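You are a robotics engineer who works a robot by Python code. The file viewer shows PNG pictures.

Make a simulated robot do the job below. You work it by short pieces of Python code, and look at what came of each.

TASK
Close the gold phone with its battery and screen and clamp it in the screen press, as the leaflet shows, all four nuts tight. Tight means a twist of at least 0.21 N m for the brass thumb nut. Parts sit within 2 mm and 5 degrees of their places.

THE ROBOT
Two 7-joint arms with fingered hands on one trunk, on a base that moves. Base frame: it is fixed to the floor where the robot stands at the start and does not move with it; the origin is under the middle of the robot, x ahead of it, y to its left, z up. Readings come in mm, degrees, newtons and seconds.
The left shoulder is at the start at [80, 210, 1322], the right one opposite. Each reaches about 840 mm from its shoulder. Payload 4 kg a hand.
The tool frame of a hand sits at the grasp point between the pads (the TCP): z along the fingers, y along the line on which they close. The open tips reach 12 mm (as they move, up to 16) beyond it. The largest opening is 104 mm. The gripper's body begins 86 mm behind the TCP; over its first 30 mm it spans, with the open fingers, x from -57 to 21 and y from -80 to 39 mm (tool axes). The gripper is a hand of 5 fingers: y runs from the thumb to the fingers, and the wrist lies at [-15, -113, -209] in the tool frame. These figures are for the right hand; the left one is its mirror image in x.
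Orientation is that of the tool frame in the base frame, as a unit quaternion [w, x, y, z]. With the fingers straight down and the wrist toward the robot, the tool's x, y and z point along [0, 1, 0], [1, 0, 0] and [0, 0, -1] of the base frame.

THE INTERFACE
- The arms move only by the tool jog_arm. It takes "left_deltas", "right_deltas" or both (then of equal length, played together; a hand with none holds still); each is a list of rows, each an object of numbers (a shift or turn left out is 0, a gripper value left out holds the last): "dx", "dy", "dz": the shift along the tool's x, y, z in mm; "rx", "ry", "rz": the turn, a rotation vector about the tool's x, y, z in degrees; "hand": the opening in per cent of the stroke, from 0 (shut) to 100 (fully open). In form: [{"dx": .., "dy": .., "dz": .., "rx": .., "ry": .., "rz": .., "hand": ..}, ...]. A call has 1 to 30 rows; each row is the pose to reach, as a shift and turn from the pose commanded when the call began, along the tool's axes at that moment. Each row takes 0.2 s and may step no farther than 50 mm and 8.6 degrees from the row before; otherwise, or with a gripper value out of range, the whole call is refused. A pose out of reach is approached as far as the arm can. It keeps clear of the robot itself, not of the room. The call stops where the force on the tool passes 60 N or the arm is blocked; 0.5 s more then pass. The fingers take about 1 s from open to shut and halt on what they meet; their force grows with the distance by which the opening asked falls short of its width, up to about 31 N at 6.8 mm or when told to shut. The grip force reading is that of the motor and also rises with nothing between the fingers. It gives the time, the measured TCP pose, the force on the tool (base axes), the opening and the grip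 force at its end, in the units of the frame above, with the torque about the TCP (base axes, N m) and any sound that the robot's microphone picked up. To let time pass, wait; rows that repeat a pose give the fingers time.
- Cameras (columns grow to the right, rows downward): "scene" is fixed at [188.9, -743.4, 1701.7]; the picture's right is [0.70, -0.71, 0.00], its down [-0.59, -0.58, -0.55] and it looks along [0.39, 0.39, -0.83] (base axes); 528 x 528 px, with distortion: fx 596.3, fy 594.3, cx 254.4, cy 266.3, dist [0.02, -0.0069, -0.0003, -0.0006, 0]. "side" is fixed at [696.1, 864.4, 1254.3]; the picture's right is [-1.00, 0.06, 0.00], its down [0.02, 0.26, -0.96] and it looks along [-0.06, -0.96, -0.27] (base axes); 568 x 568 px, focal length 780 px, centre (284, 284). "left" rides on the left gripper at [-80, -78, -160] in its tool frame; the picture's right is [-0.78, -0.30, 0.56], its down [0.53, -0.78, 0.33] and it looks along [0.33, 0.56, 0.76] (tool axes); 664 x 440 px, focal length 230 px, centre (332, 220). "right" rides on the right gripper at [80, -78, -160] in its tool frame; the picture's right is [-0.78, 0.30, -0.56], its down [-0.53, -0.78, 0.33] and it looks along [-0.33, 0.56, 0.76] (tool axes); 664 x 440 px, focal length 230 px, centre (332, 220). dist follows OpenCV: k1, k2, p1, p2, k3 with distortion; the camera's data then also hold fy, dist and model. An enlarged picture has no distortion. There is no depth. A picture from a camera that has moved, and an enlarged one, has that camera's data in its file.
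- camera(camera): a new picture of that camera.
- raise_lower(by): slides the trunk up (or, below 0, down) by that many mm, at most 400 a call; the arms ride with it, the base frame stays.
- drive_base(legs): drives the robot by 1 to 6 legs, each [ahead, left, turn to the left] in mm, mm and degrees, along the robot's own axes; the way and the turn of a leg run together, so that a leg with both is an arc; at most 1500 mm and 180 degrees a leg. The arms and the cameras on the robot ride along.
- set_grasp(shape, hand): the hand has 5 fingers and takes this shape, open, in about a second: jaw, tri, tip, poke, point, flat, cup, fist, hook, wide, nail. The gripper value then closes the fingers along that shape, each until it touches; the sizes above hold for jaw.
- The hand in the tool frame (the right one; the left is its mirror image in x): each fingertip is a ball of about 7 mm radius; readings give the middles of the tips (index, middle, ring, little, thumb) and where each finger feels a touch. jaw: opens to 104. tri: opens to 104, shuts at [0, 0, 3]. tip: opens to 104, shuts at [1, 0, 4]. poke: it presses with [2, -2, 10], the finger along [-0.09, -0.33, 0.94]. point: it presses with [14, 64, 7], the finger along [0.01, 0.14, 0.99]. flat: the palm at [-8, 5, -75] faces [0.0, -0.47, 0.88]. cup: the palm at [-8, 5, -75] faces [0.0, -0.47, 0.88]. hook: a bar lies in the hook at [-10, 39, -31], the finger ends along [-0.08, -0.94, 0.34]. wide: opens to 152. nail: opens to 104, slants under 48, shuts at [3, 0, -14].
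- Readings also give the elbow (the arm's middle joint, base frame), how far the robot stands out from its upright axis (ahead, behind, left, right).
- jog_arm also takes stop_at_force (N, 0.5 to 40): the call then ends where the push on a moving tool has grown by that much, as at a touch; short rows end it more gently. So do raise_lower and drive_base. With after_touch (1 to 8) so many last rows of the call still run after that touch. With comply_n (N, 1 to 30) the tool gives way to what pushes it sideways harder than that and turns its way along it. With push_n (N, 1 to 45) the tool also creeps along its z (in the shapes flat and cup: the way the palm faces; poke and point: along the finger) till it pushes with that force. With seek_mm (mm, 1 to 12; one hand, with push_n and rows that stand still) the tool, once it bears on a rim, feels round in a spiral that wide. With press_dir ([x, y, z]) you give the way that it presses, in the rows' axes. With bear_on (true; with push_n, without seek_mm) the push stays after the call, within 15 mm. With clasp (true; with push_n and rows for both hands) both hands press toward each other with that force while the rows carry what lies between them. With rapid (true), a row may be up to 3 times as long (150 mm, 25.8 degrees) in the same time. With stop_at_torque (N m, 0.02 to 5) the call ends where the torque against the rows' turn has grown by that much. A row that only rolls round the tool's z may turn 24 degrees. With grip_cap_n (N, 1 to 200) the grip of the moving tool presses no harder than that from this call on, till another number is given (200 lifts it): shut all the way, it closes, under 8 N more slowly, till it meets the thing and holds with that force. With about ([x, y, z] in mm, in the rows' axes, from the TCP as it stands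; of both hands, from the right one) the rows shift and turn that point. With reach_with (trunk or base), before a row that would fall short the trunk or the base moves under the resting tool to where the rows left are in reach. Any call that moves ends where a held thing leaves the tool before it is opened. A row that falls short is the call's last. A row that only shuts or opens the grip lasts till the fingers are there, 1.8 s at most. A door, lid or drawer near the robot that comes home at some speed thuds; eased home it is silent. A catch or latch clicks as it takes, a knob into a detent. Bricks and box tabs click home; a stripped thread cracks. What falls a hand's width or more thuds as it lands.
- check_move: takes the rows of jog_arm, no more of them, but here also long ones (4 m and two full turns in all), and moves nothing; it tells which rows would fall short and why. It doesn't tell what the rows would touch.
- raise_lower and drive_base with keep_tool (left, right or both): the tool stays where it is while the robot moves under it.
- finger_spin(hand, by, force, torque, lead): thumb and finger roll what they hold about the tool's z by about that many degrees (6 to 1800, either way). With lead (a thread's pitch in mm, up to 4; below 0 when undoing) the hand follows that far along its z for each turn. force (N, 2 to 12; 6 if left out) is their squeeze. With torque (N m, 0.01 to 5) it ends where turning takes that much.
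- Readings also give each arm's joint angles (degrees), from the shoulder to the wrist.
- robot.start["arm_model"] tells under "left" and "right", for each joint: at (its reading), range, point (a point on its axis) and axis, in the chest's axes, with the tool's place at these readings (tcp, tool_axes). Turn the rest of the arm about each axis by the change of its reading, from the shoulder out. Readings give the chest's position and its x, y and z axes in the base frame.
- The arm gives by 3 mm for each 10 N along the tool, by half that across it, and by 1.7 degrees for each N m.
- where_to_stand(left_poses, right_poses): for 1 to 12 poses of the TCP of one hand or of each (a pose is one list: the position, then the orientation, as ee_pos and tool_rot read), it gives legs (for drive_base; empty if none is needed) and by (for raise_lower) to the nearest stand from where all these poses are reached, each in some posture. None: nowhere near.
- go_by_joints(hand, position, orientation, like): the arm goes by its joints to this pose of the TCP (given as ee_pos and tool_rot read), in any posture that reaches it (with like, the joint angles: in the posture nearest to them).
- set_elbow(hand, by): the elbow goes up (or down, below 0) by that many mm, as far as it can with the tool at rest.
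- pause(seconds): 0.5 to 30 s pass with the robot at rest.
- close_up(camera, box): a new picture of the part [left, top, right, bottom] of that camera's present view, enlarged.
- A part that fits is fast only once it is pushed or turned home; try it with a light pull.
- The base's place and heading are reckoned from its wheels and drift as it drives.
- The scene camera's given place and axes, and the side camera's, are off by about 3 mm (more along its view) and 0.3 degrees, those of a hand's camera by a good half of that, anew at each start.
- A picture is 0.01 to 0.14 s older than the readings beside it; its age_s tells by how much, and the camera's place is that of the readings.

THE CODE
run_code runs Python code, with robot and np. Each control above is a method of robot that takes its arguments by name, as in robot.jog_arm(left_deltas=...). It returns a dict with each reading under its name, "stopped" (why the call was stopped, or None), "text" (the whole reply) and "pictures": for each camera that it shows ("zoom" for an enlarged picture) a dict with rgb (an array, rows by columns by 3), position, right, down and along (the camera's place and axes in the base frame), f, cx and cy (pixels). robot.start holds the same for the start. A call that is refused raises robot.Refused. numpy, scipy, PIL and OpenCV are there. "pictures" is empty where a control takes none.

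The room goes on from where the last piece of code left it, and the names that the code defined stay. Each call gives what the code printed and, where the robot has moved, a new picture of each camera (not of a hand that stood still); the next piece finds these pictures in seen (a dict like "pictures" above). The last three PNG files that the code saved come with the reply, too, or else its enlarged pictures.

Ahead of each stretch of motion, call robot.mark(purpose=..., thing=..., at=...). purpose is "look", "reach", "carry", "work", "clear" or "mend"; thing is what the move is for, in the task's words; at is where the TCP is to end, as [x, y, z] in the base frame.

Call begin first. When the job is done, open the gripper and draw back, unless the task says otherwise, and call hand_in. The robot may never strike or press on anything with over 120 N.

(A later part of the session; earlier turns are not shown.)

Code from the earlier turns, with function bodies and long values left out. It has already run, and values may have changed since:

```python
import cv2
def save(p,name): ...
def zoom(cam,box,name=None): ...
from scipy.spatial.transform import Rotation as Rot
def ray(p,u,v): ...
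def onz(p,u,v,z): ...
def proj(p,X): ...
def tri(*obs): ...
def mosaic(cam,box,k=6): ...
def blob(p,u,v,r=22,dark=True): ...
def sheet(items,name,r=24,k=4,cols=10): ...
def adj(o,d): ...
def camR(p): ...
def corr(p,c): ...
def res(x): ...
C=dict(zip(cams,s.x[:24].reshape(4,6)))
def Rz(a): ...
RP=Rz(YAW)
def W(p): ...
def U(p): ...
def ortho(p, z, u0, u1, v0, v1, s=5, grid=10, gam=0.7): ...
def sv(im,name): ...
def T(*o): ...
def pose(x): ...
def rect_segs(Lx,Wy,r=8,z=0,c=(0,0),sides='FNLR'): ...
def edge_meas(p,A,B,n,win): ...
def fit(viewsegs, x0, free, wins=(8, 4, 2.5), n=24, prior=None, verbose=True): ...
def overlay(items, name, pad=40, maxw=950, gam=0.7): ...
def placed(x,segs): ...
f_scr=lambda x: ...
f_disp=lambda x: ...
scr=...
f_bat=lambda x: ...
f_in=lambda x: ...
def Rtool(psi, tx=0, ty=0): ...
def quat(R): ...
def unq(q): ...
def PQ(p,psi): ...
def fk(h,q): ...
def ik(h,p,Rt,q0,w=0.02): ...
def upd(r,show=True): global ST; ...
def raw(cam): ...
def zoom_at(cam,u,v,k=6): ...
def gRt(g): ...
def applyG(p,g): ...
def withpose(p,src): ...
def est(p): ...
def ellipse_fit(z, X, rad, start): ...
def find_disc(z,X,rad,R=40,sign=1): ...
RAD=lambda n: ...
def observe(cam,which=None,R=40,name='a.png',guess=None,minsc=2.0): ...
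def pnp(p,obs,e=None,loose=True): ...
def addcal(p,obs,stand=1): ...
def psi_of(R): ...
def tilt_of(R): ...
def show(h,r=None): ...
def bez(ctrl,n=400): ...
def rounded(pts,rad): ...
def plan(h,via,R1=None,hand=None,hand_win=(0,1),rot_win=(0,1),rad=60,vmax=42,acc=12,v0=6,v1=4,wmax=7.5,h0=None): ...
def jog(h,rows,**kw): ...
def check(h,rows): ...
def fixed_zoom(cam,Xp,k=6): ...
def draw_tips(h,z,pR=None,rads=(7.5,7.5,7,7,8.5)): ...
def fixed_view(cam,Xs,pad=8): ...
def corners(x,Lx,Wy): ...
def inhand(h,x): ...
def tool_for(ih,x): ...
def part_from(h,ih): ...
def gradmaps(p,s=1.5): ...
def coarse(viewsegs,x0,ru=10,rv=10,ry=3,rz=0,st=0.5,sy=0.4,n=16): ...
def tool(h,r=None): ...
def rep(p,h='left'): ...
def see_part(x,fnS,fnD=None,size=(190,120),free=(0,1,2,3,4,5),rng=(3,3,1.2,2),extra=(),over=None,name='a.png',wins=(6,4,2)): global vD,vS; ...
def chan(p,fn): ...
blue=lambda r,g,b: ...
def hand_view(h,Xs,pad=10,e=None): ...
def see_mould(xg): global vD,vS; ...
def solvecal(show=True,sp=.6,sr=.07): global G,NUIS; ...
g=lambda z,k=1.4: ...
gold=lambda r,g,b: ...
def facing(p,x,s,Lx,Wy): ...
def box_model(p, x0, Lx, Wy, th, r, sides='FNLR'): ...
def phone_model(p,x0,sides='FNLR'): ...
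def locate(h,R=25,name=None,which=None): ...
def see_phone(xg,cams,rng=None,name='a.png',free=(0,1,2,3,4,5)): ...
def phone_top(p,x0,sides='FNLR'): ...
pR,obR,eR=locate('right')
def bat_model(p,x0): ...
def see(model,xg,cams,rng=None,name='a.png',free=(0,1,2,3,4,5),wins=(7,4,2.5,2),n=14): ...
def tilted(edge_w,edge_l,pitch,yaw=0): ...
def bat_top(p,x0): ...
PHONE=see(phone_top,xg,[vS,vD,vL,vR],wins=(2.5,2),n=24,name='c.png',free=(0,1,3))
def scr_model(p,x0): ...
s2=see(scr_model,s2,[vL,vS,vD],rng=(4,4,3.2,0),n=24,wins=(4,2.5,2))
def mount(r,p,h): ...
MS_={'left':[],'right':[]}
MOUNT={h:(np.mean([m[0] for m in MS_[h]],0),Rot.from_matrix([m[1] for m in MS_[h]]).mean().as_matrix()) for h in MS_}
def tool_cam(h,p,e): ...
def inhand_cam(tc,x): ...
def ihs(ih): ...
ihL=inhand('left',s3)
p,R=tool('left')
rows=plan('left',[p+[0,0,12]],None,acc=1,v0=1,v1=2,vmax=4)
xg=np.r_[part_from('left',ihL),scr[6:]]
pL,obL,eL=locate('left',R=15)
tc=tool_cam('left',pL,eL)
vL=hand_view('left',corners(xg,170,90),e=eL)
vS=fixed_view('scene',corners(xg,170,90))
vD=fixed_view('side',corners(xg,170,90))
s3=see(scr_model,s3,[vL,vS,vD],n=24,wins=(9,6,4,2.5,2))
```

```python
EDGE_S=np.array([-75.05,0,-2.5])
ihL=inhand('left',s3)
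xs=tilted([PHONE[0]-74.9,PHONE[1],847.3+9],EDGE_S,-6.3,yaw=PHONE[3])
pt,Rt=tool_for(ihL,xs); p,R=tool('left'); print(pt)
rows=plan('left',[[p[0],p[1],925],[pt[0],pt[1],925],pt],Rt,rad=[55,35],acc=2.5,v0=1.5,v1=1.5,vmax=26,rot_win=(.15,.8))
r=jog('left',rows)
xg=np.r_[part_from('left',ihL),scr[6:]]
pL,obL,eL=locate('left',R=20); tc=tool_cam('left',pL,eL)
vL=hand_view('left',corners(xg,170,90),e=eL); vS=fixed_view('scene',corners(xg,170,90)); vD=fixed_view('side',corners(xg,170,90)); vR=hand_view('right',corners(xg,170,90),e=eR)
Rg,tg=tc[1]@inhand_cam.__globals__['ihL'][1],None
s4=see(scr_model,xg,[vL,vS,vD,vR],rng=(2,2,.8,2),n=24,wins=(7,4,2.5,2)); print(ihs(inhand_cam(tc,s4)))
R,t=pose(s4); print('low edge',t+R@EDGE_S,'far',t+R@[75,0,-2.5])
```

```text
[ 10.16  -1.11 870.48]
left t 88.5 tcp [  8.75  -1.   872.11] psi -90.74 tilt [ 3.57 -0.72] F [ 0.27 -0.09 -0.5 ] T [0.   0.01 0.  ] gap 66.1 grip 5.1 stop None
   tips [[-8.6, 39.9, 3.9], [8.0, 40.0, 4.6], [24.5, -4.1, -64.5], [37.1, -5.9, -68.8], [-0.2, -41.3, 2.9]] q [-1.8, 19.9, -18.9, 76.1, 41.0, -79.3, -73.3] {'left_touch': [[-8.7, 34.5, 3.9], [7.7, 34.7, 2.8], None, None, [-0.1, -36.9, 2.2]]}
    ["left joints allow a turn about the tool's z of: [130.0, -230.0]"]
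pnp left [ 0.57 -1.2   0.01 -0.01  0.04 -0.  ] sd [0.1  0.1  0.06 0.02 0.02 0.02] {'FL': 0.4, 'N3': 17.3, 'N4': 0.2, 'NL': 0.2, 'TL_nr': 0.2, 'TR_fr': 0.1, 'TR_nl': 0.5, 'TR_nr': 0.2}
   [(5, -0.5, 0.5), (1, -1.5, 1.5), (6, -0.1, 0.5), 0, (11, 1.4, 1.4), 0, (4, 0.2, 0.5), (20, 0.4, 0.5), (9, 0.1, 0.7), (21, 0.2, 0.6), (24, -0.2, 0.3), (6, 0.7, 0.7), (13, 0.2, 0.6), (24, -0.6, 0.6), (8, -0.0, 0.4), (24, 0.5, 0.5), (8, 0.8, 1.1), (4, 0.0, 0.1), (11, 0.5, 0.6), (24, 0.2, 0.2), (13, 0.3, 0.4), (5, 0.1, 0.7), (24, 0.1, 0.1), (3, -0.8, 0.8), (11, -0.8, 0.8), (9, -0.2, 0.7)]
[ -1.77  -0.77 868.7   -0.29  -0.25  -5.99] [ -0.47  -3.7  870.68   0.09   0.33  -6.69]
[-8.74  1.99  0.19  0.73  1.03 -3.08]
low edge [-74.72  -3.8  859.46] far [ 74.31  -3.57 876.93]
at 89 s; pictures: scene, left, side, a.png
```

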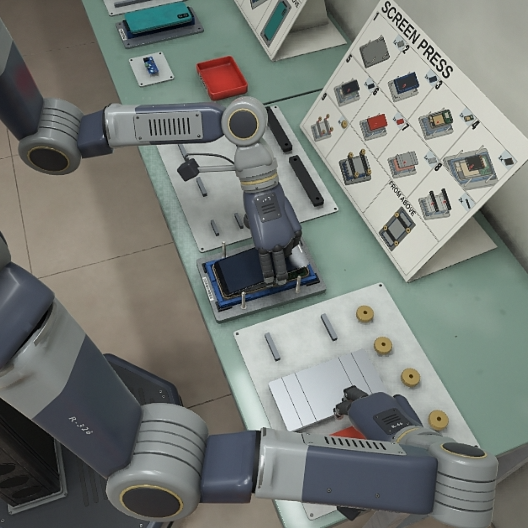

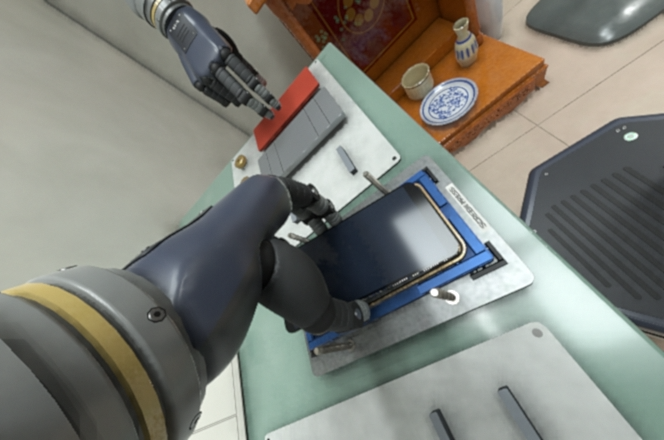

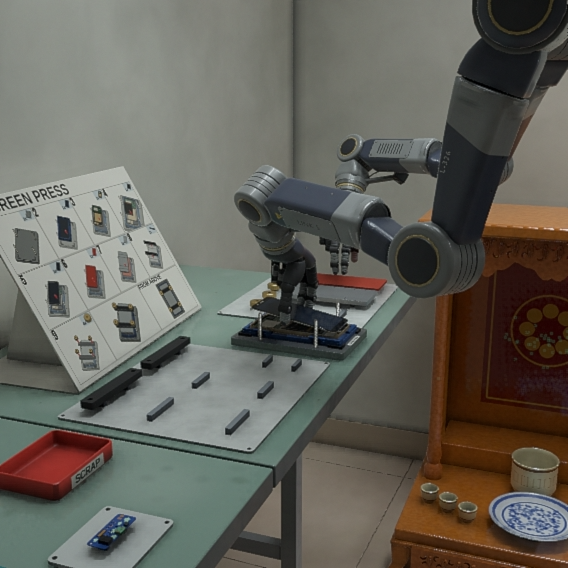

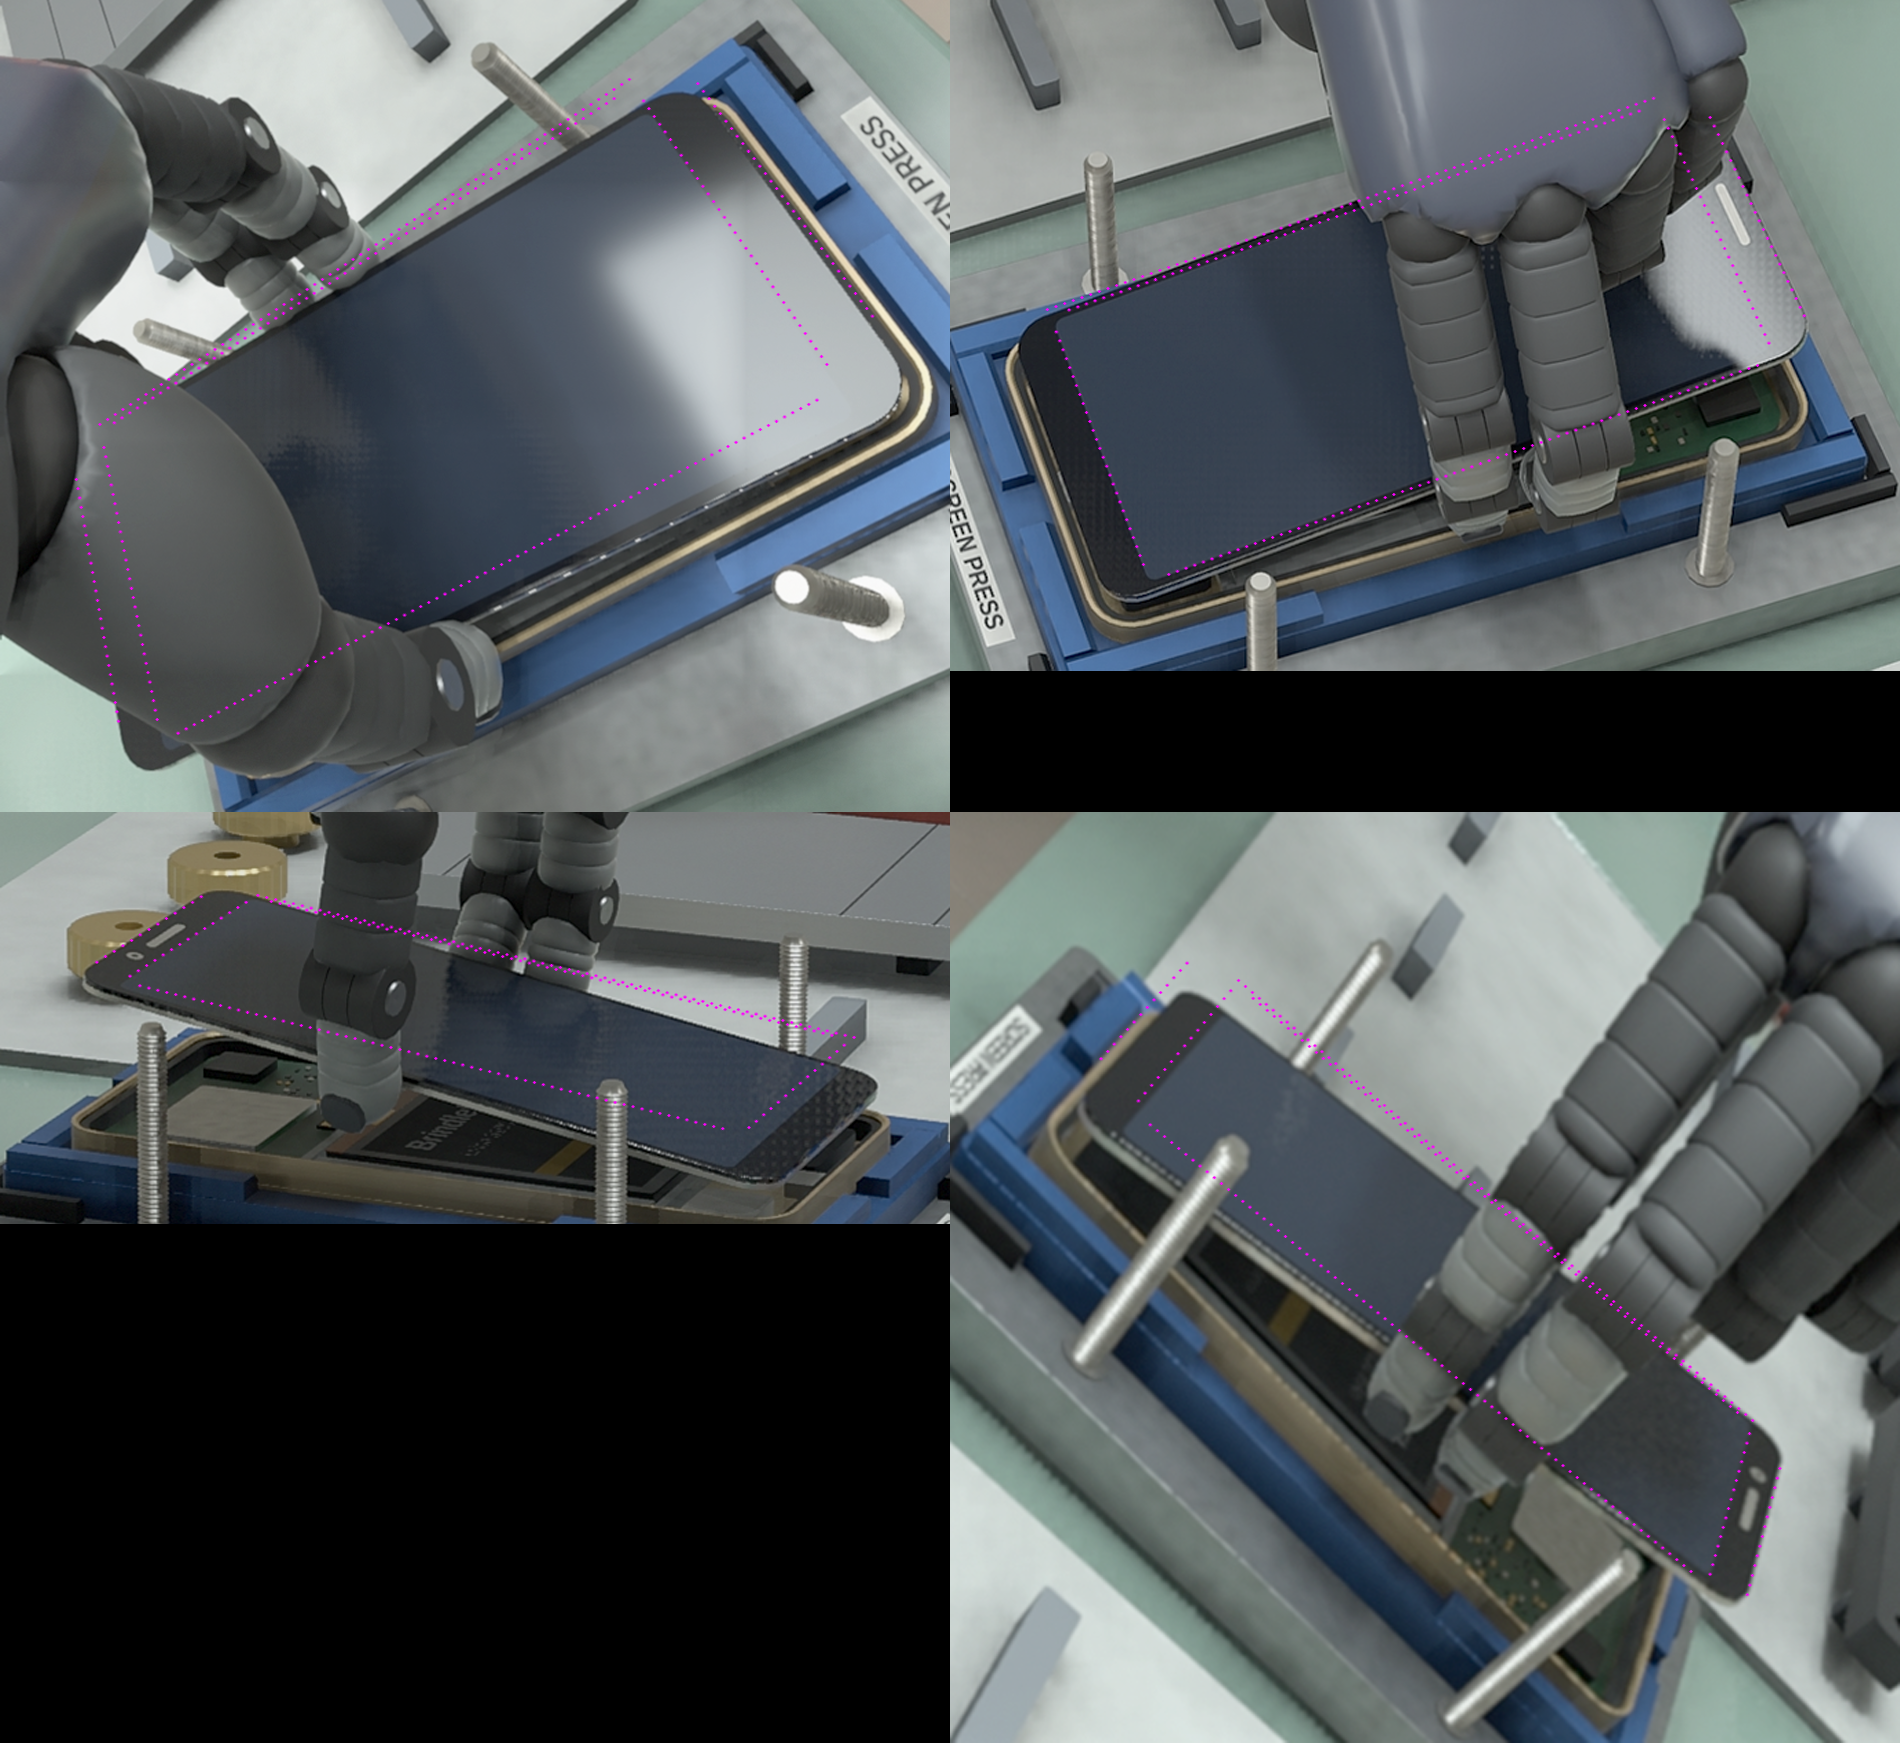

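```python
def score(vs,x,n=24):
    s=0
    for p,fn in vs:
        gx,gy=gradmaps(p)
        for A,B in placed(x,fn(x)):
            X=A+(B-A)*np.linspace(0,1,n)[:,None]; d=proj(p,W(B))-proj(p,W(A)); d/=np.linalg.norm(d)
            q=(proj(p,W(X))-.5).astype(np.float32)[None]
            g=-d[1]*cv2.remap(gx,q[...,0],q[...,1],cv2.INTER_LINEAR)+d[0]*cv2.remap(gy,q[...,0],q[...,1],cv2.INTER_LINEAR)
            s+=np.sqrt(np.linalg.norm(g,axis=-1).clip(0,6)).mean()
    return s
def multi(model,xg,cams,pitches,rng=(1.5,1.5,.8,1.5),name='a.png',wins=(6,4,2.5,2)):
    out=[]
    for pi in pitches:
        x=np.array(xg); x[5]=pi; vs=[(c,model(c,x)) for c in cams]
        x=coarse(vs,x,*rng); y=fit(vs,x,range(6),wins=wins,verbose=False); out.append((score(vs,y),y)); print(pi,round(out[-1][0],2),y[:6])
    y=max(out,key=lambda a:a[0])[1]; vs=[(c,model(c,y)) for c in cams]; y=fit(vs,y,range(6),wins=(2.5,2))
    overlay([(c,placed(y,f(y))) for c,f in vs],name,pad=70); return y
x=xg.copy(); x[:3]=[-0.8,-0.9,867.3]
s4=multi(scr_model,x,[vL,vS,vD,vR],[-8,-8.7,-9.4,-10]); print(s4[:6],ihs(inhand_cam(tc,s4)))
R,t=pose(s4); print('low edge',t+R@EDGE_S,'far',t+R@[75,0,-2.5])
```

```text
-8 54.82 [ -0.    -1.29 867.61  -0.27  -0.46  -9.2 ]
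-8.7 54.82 [ -0.    -1.3  867.61  -0.27  -0.46  -9.2 ]
-9.4 54.82 [ -0.    -1.3  867.61  -0.27  -0.46  -9.2 ]
-10 54.82 [ -0.    -1.3  867.61  -0.27  -0.46  -9.2 ]
   [(4, -0.1, 0.1), (24, 0.4, 0.4), (20, -0.4, 0.4), (1, -0.7, 0.7), (22, -0.1, 0.1), (14, 0.1, 0.1), (20, -0.2, 0.2), (20, 0.5, 0.6), (24, 0.1, 0.1), (13, -0.8, 0.8), (20, 0.2, 0.4), (24, 0.0, 0.0), (13, -0.2, 0.2), (18, 0.5, 0.5), (24, -0.0, 0.0), (22, 0.1, 0.2), (24, 0.0, 0.0), (24, -0.3, 0.3), (7, -0.0, 0.1), (2, 0.1, 0.9), (24, 0.5, 0.5), (24, 0.3, 0.3), (21, 0.2, 0.2), (24, -0.1, 0.1), (24, -0.4, 0.4), (14, -1.6, 1.6), (18, -1.0, 1.0)]
[ -0.    -1.29 867.61  -0.27  -0.46  -9.2 ] [-8.49 -0.46  3.25  0.31  0.22 -5.59]
low edge [-73.69  -0.96 853.15] far [ 74.43  -1.67 877.13]
at 89 s; pictures: a.png
```

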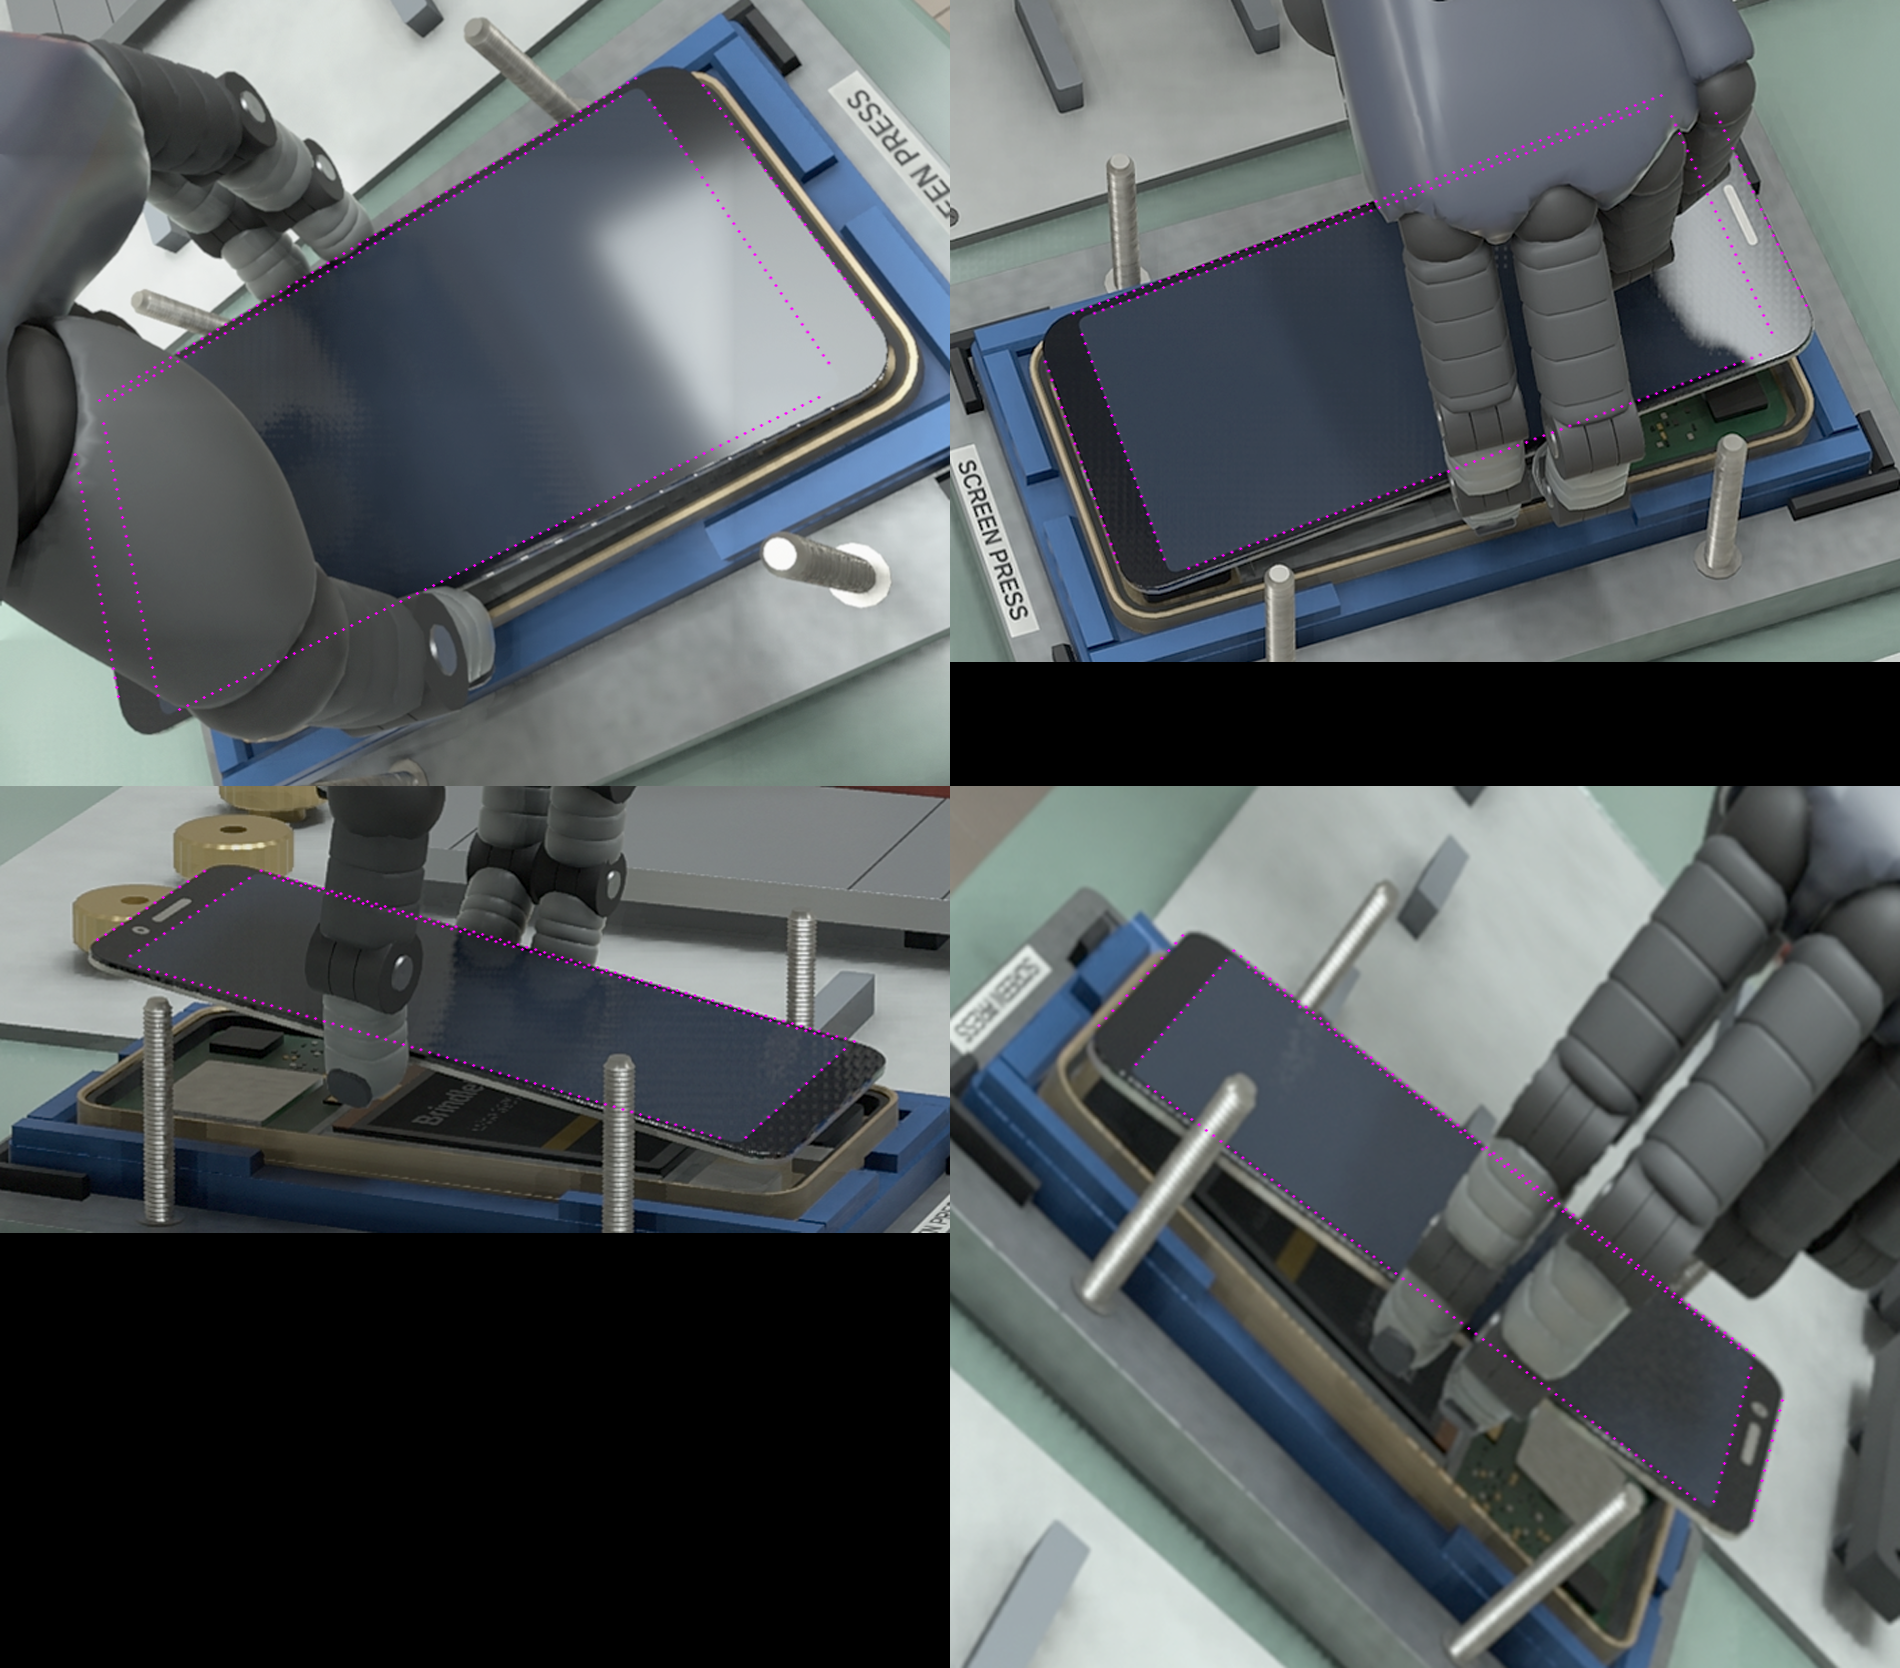

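```python
ihL=inhand('left',s4)
xs=tilted([-74.15,PHONE[1],847.2-1.8],EDGE_S,-9.2,yaw=PHONE[3]); xs[4]=-0.1
pt,Rt=tool_for(ihL,xs); print(pt-tool('left')[0])
rows=plan('left',[pt+[0,0,4.5],pt],Rt,rad=1.5,acc=.6,v0=1,v1=.8,vmax=1.4,rot_win=(0,.4))
r=jog('left',rows)
def look_screen(pitches,x):
    global pL,obL,eL,tc,vL,vS,vD,vR
    pL,obL,eL=locate('left',R=15); tc=tool_cam('left',pL,eL)
    vL=hand_view('left',corners(x,170,90),e=eL); vS=fixed_view('scene',corners(x,170,90)); vD=fixed_view('side',corners(x,170,90)); vR=hand_view('right',corners(x,170,90),e=eR)
    y=multi(scr_model,x,[vL,vS,vD,vR],pitches,rng=(1,1,.4,1.5)); print(y[:6],ihs(inhand_cam(tc,y)))
    R,t=pose(y); print('low edge',t+R@EDGE_S,'far',t+R@[75,0,-2.5]); return y
x=np.r_[xs,scr[6:]]; x[2]+=.3
s4=look_screen([-7.3,-8,-8.7],x)
```

```text
[-0.46  0.39 -7.74]
left t 90.0 tcp [  9.47  -0.2  863.71] psi -90.25 tilt [ 3.8  -0.18] F [-0.9  -0.22 -0.7 ] T [ 0.02 -0.01 -0.01] gap 66.1 grip 5.3 stop None
   tips [[-8.6, 39.9, 3.9], [8.0, 40.0, 4.6], [24.5, -4.1, -64.5], [37.1, -5.9, -68.8], [-0.2, -41.3, 2.9]] q [-1.9, 19.4, -19.1, 75.5, 40.3, -78.1, -73.4] {'left_touch': [[-8.9, 35.6, 4.4], [8.4, 34.4, 3.0], None, None, [-0.4, -36.0, 1.9]]}
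    ["left joints allow a turn about the tool's z of: [130.0, -230.0]"]
pnp left [-0.7  -1.48  0.05 -0.04 -0.08 -0.08] sd [0.09 0.09 0.06 0.02 0.02 0.02] {'FL': 0.4, 'FR': 23.8, 'N3': 0.2, 'N4': 0.2, 'NL': 0.1, 'TL_nr': 0.2, 'TR_fr': 0.1, 'TR_nl': 0.5, 'TR_nr': 0.3}
-7.3 53.05 [ -0.62  -0.66 859.91   0.16   0.11  -8.09]
-8 53.05 [ -0.62  -0.66 859.91   0.16   0.12  -8.09]
-8.7 55.49 [ -0.62  -0.65 859.92   0.16   0.12  -8.09]
   [(3, -0.1, 0.1), (17, 0.5, 0.5), (20, -0.3, 0.3), (1, -0.9, 0.9), (23, -0.0, 0.1), (16, 0.1, 0.2), (20, -0.2, 0.2), (20, -1.0, 1.1), (12, -0.7, 0.7), (20, -0.1, 0.3), (24, 0.1, 0.1), (12, -0.1, 0.1), (20, 0.3, 0.3), (24, -0.0, 0.1), (21, 0.2, 0.2), (24, 0.0, 0.1), (24, -0.3, 0.3), (8, -0.2, 0.2), (3, -1.8, 1.8), (24, 0.6, 0.6), (24, -0.1, 0.1), (22, 0.1, 0.2), (24, 0.1, 0.1), (24, -0.5, 0.5), (11, -1.6, 1.6), (20, -1.0, 1.0)]
[ -0.62  -0.65 859.91   0.16   0.12  -8.09] [-8.48 -0.46  3.1   0.34  0.3  -4.33]
low edge [-74.57  -0.86 846.88] far [ 73.99  -0.44 868.  ]
at 90 s; pictures: scene, left, side, a.png
```

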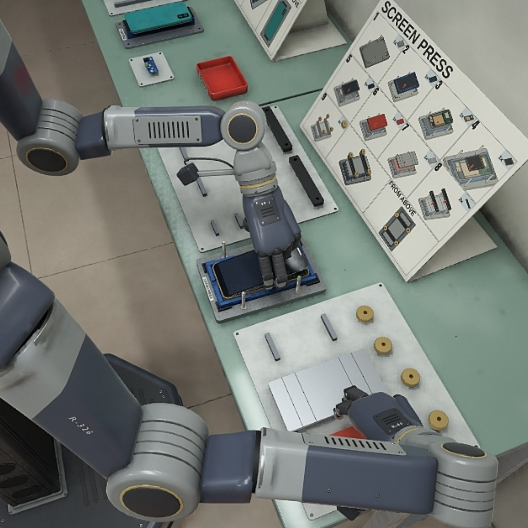

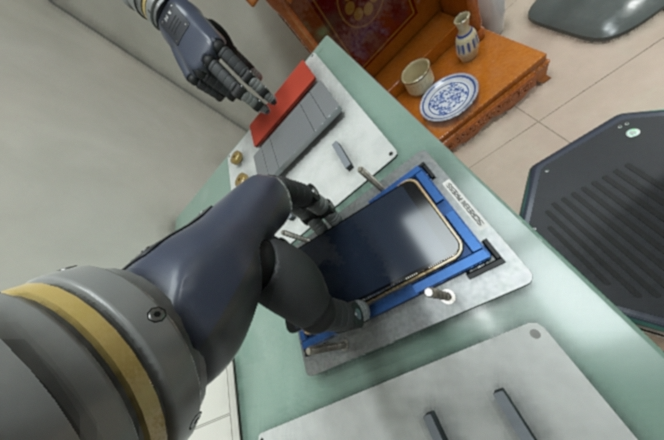

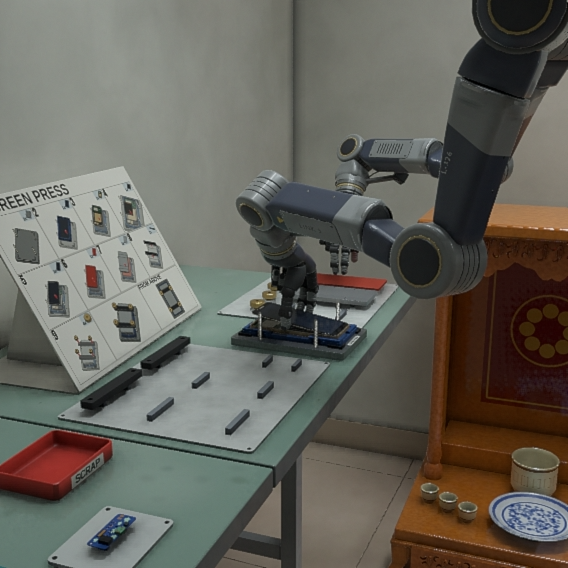

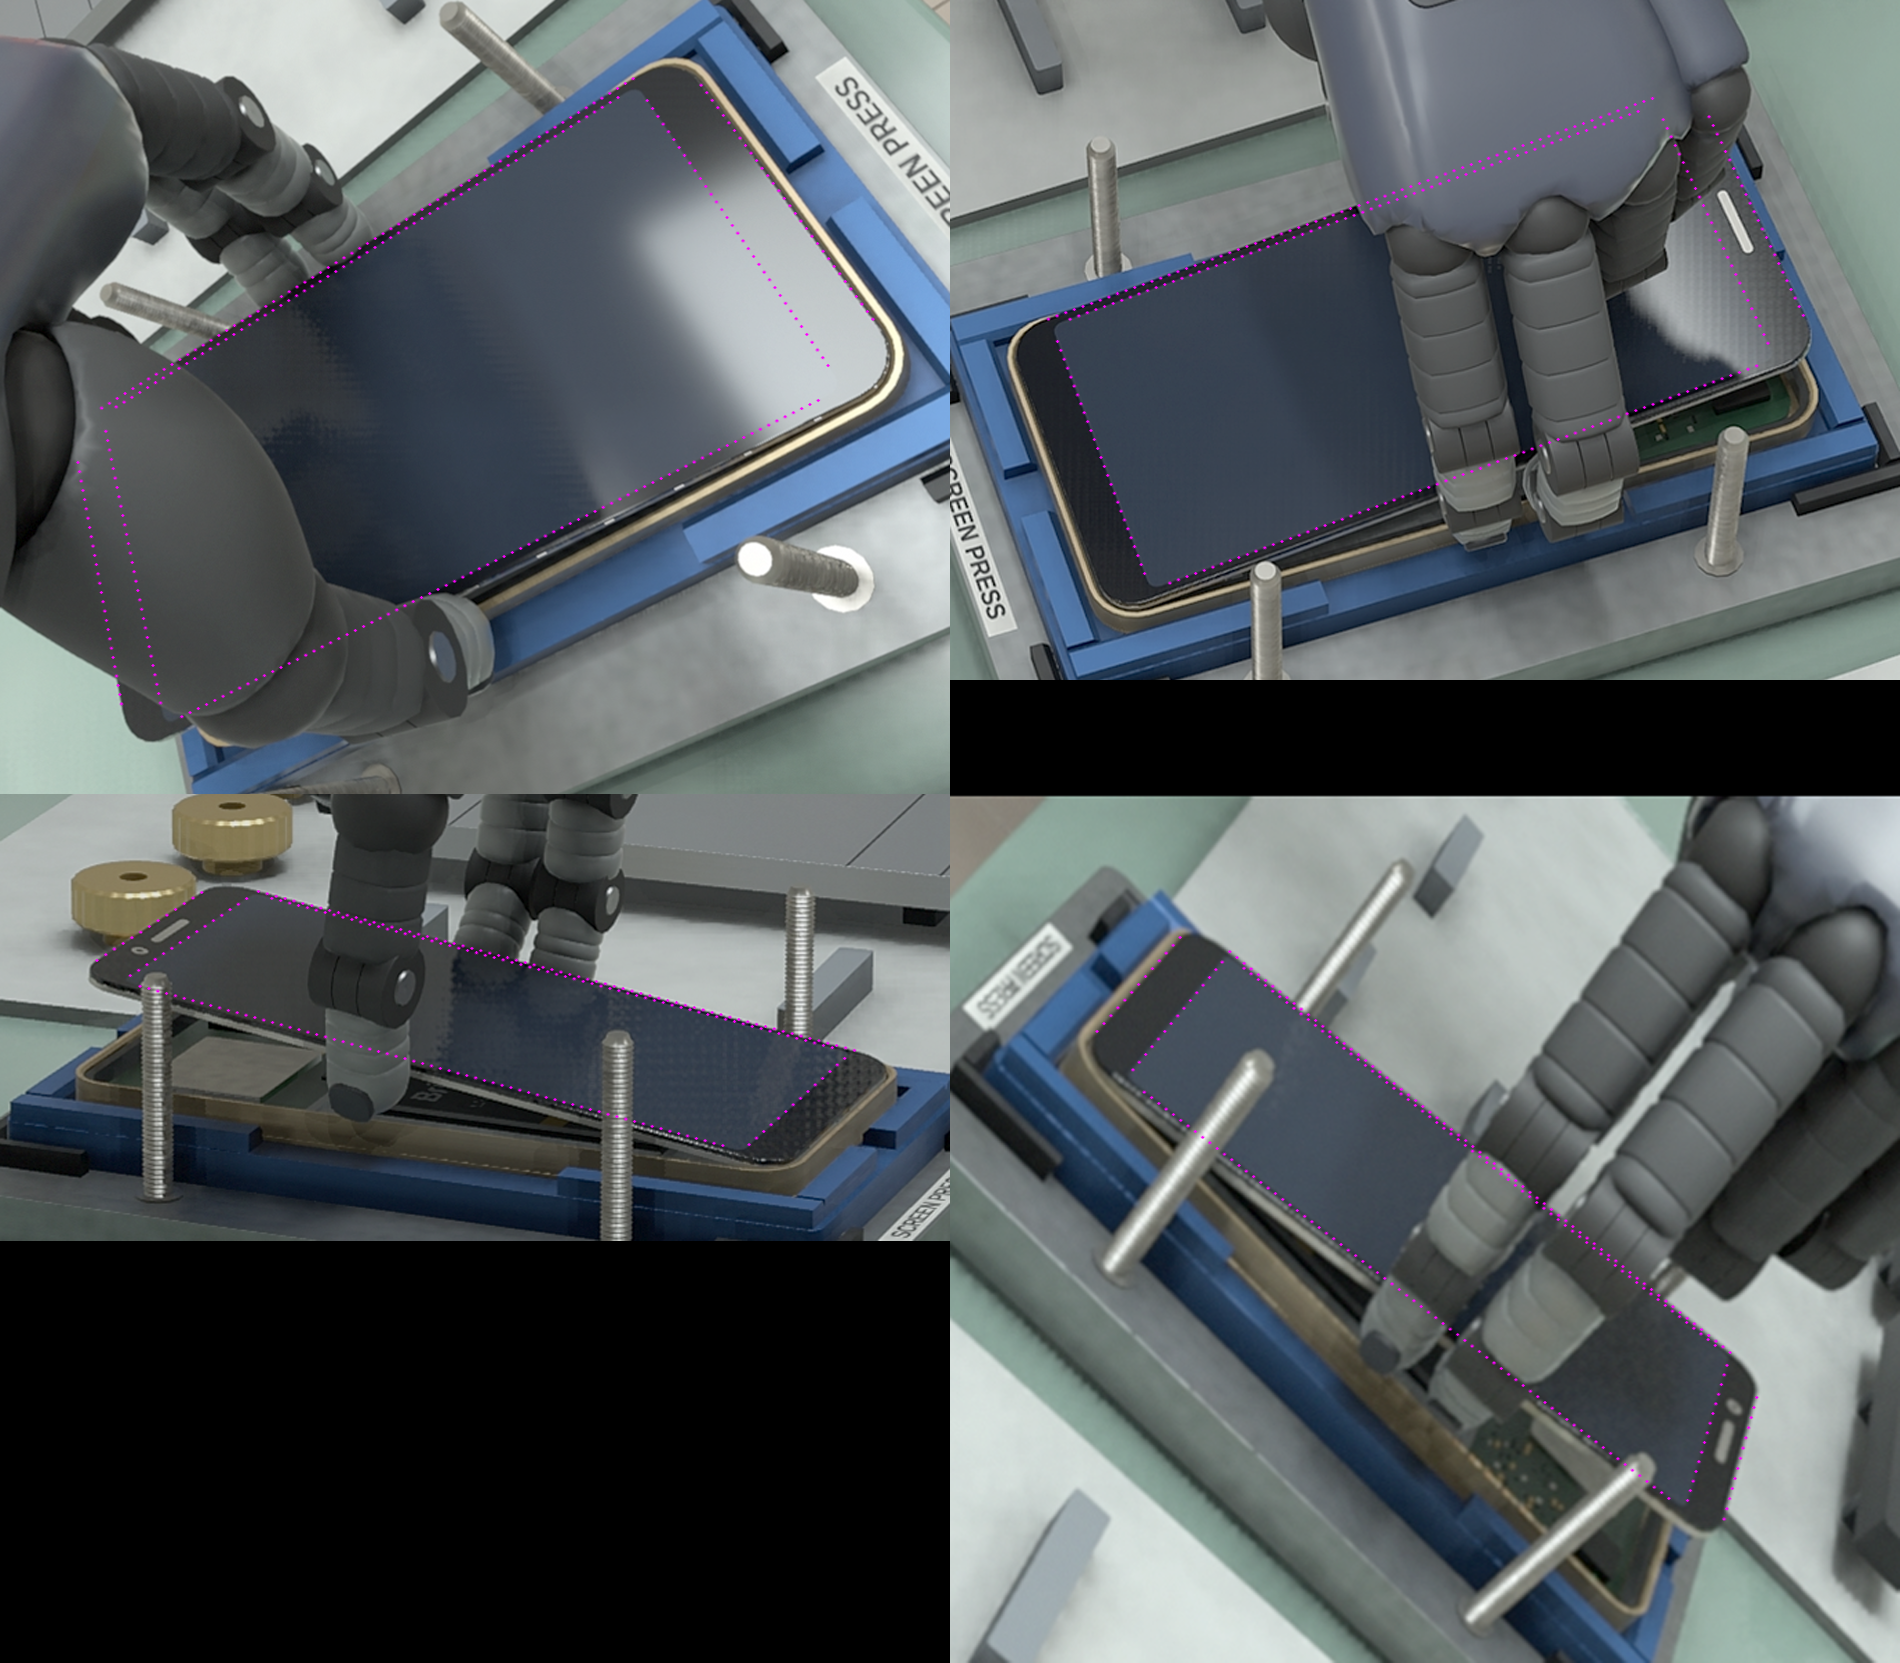

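```python
p,R=tool('left')
rows=plan('left',[p+[0.1,-0.25,-1.9]],None,acc=1,v0=.7,v1=.7,vmax=.7)
r=jog('left',rows)
x=s4.copy(); x[2]-=1.7
s4=look_screen([-6.3,-6.8,-7.3],x)
```

```text
left t 91.1 tcp [  8.12  -0.64 862.41] psi -90.25 tilt [ 3.67 -0.09] F [ 0.09 -0.4  -0.5 ] T [ 0.01 -0.   -0.02] gap 66.1 grip 5.2 stop None
   tips [[-8.6, 39.9, 3.9], [8.0, 40.0, 4.6], [24.5, -4.1, -64.5], [37.1, -5.9, -68.8], [-0.2, -41.3, 2.9]] q [-2.0, 19.3, -19.1, 75.1, 40.3, -77.7, -73.7] {'left_touch': [[-9.1, 34.9, 3.4], [7.2, 35.2, 3.9], None, None, [-0.1, -35.2, 3.0]]}
    ["left joints allow a turn about the tool's z of: [130.0, -230.0]"]
pnp left [ 0.33 -0.14 -1.02 -0.02  0.   -0.06] sd [0.09 0.09 0.06 0.02 0.02 0.02] {'FL': 0.3, 'FR': 19.7, 'N3': 0.2, 'N4': 0.2, 'NL': 0.2, 'TL_nr': 0.3, 'TR_fr': 0.1, 'TR_nl': 0.6, 'TR_nr': 0.3}
-6.3 52.52 [ -1.1   -1.08 857.54   0.07   0.29  -6.22]
-6.8 52.52 [ -1.1   -1.08 857.54   0.07   0.29  -6.22]
-7.3 52.52 [ -1.1   -1.08 857.54   0.07   0.29  -6.22]
   [(4, -0.5, 0.5), 0, (20, -0.3, 0.3), (1, 0.2, 0.2), (13, 0.0, 0.0), (17, 0.1, 0.1), (20, -0.2, 0.2), (21, -0.7, 0.7), (11, -0.7, 0.7), (21, -0.1, 0.2), (24, 0.1, 0.1), (11, -0.2, 0.2), (21, 0.4, 0.4), (22, 0.2, 0.2), (21, 0.2, 0.4), (22, 0.1, 0.2), (24, -0.3, 0.3), (10, -0.2, 0.3), (7, -1.7, 1.7), (24, 0.4, 0.4), (24, 0.2, 0.2), (23, 0.1, 0.1), (24, -0.2, 0.2), (24, -0.4, 0.4), (12, -1.7, 1.7), (17, -1.1, 1.1)]
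[ -1.1   -1.07 857.55   0.07   0.29  -6.22] [-8.38 -0.47  2.88  0.3   0.44 -2.48]
low edge [-75.44  -1.16 846.92] far [ 73.73  -0.97 863.19]
at 91 s; pictures: scene, side, a.png
```

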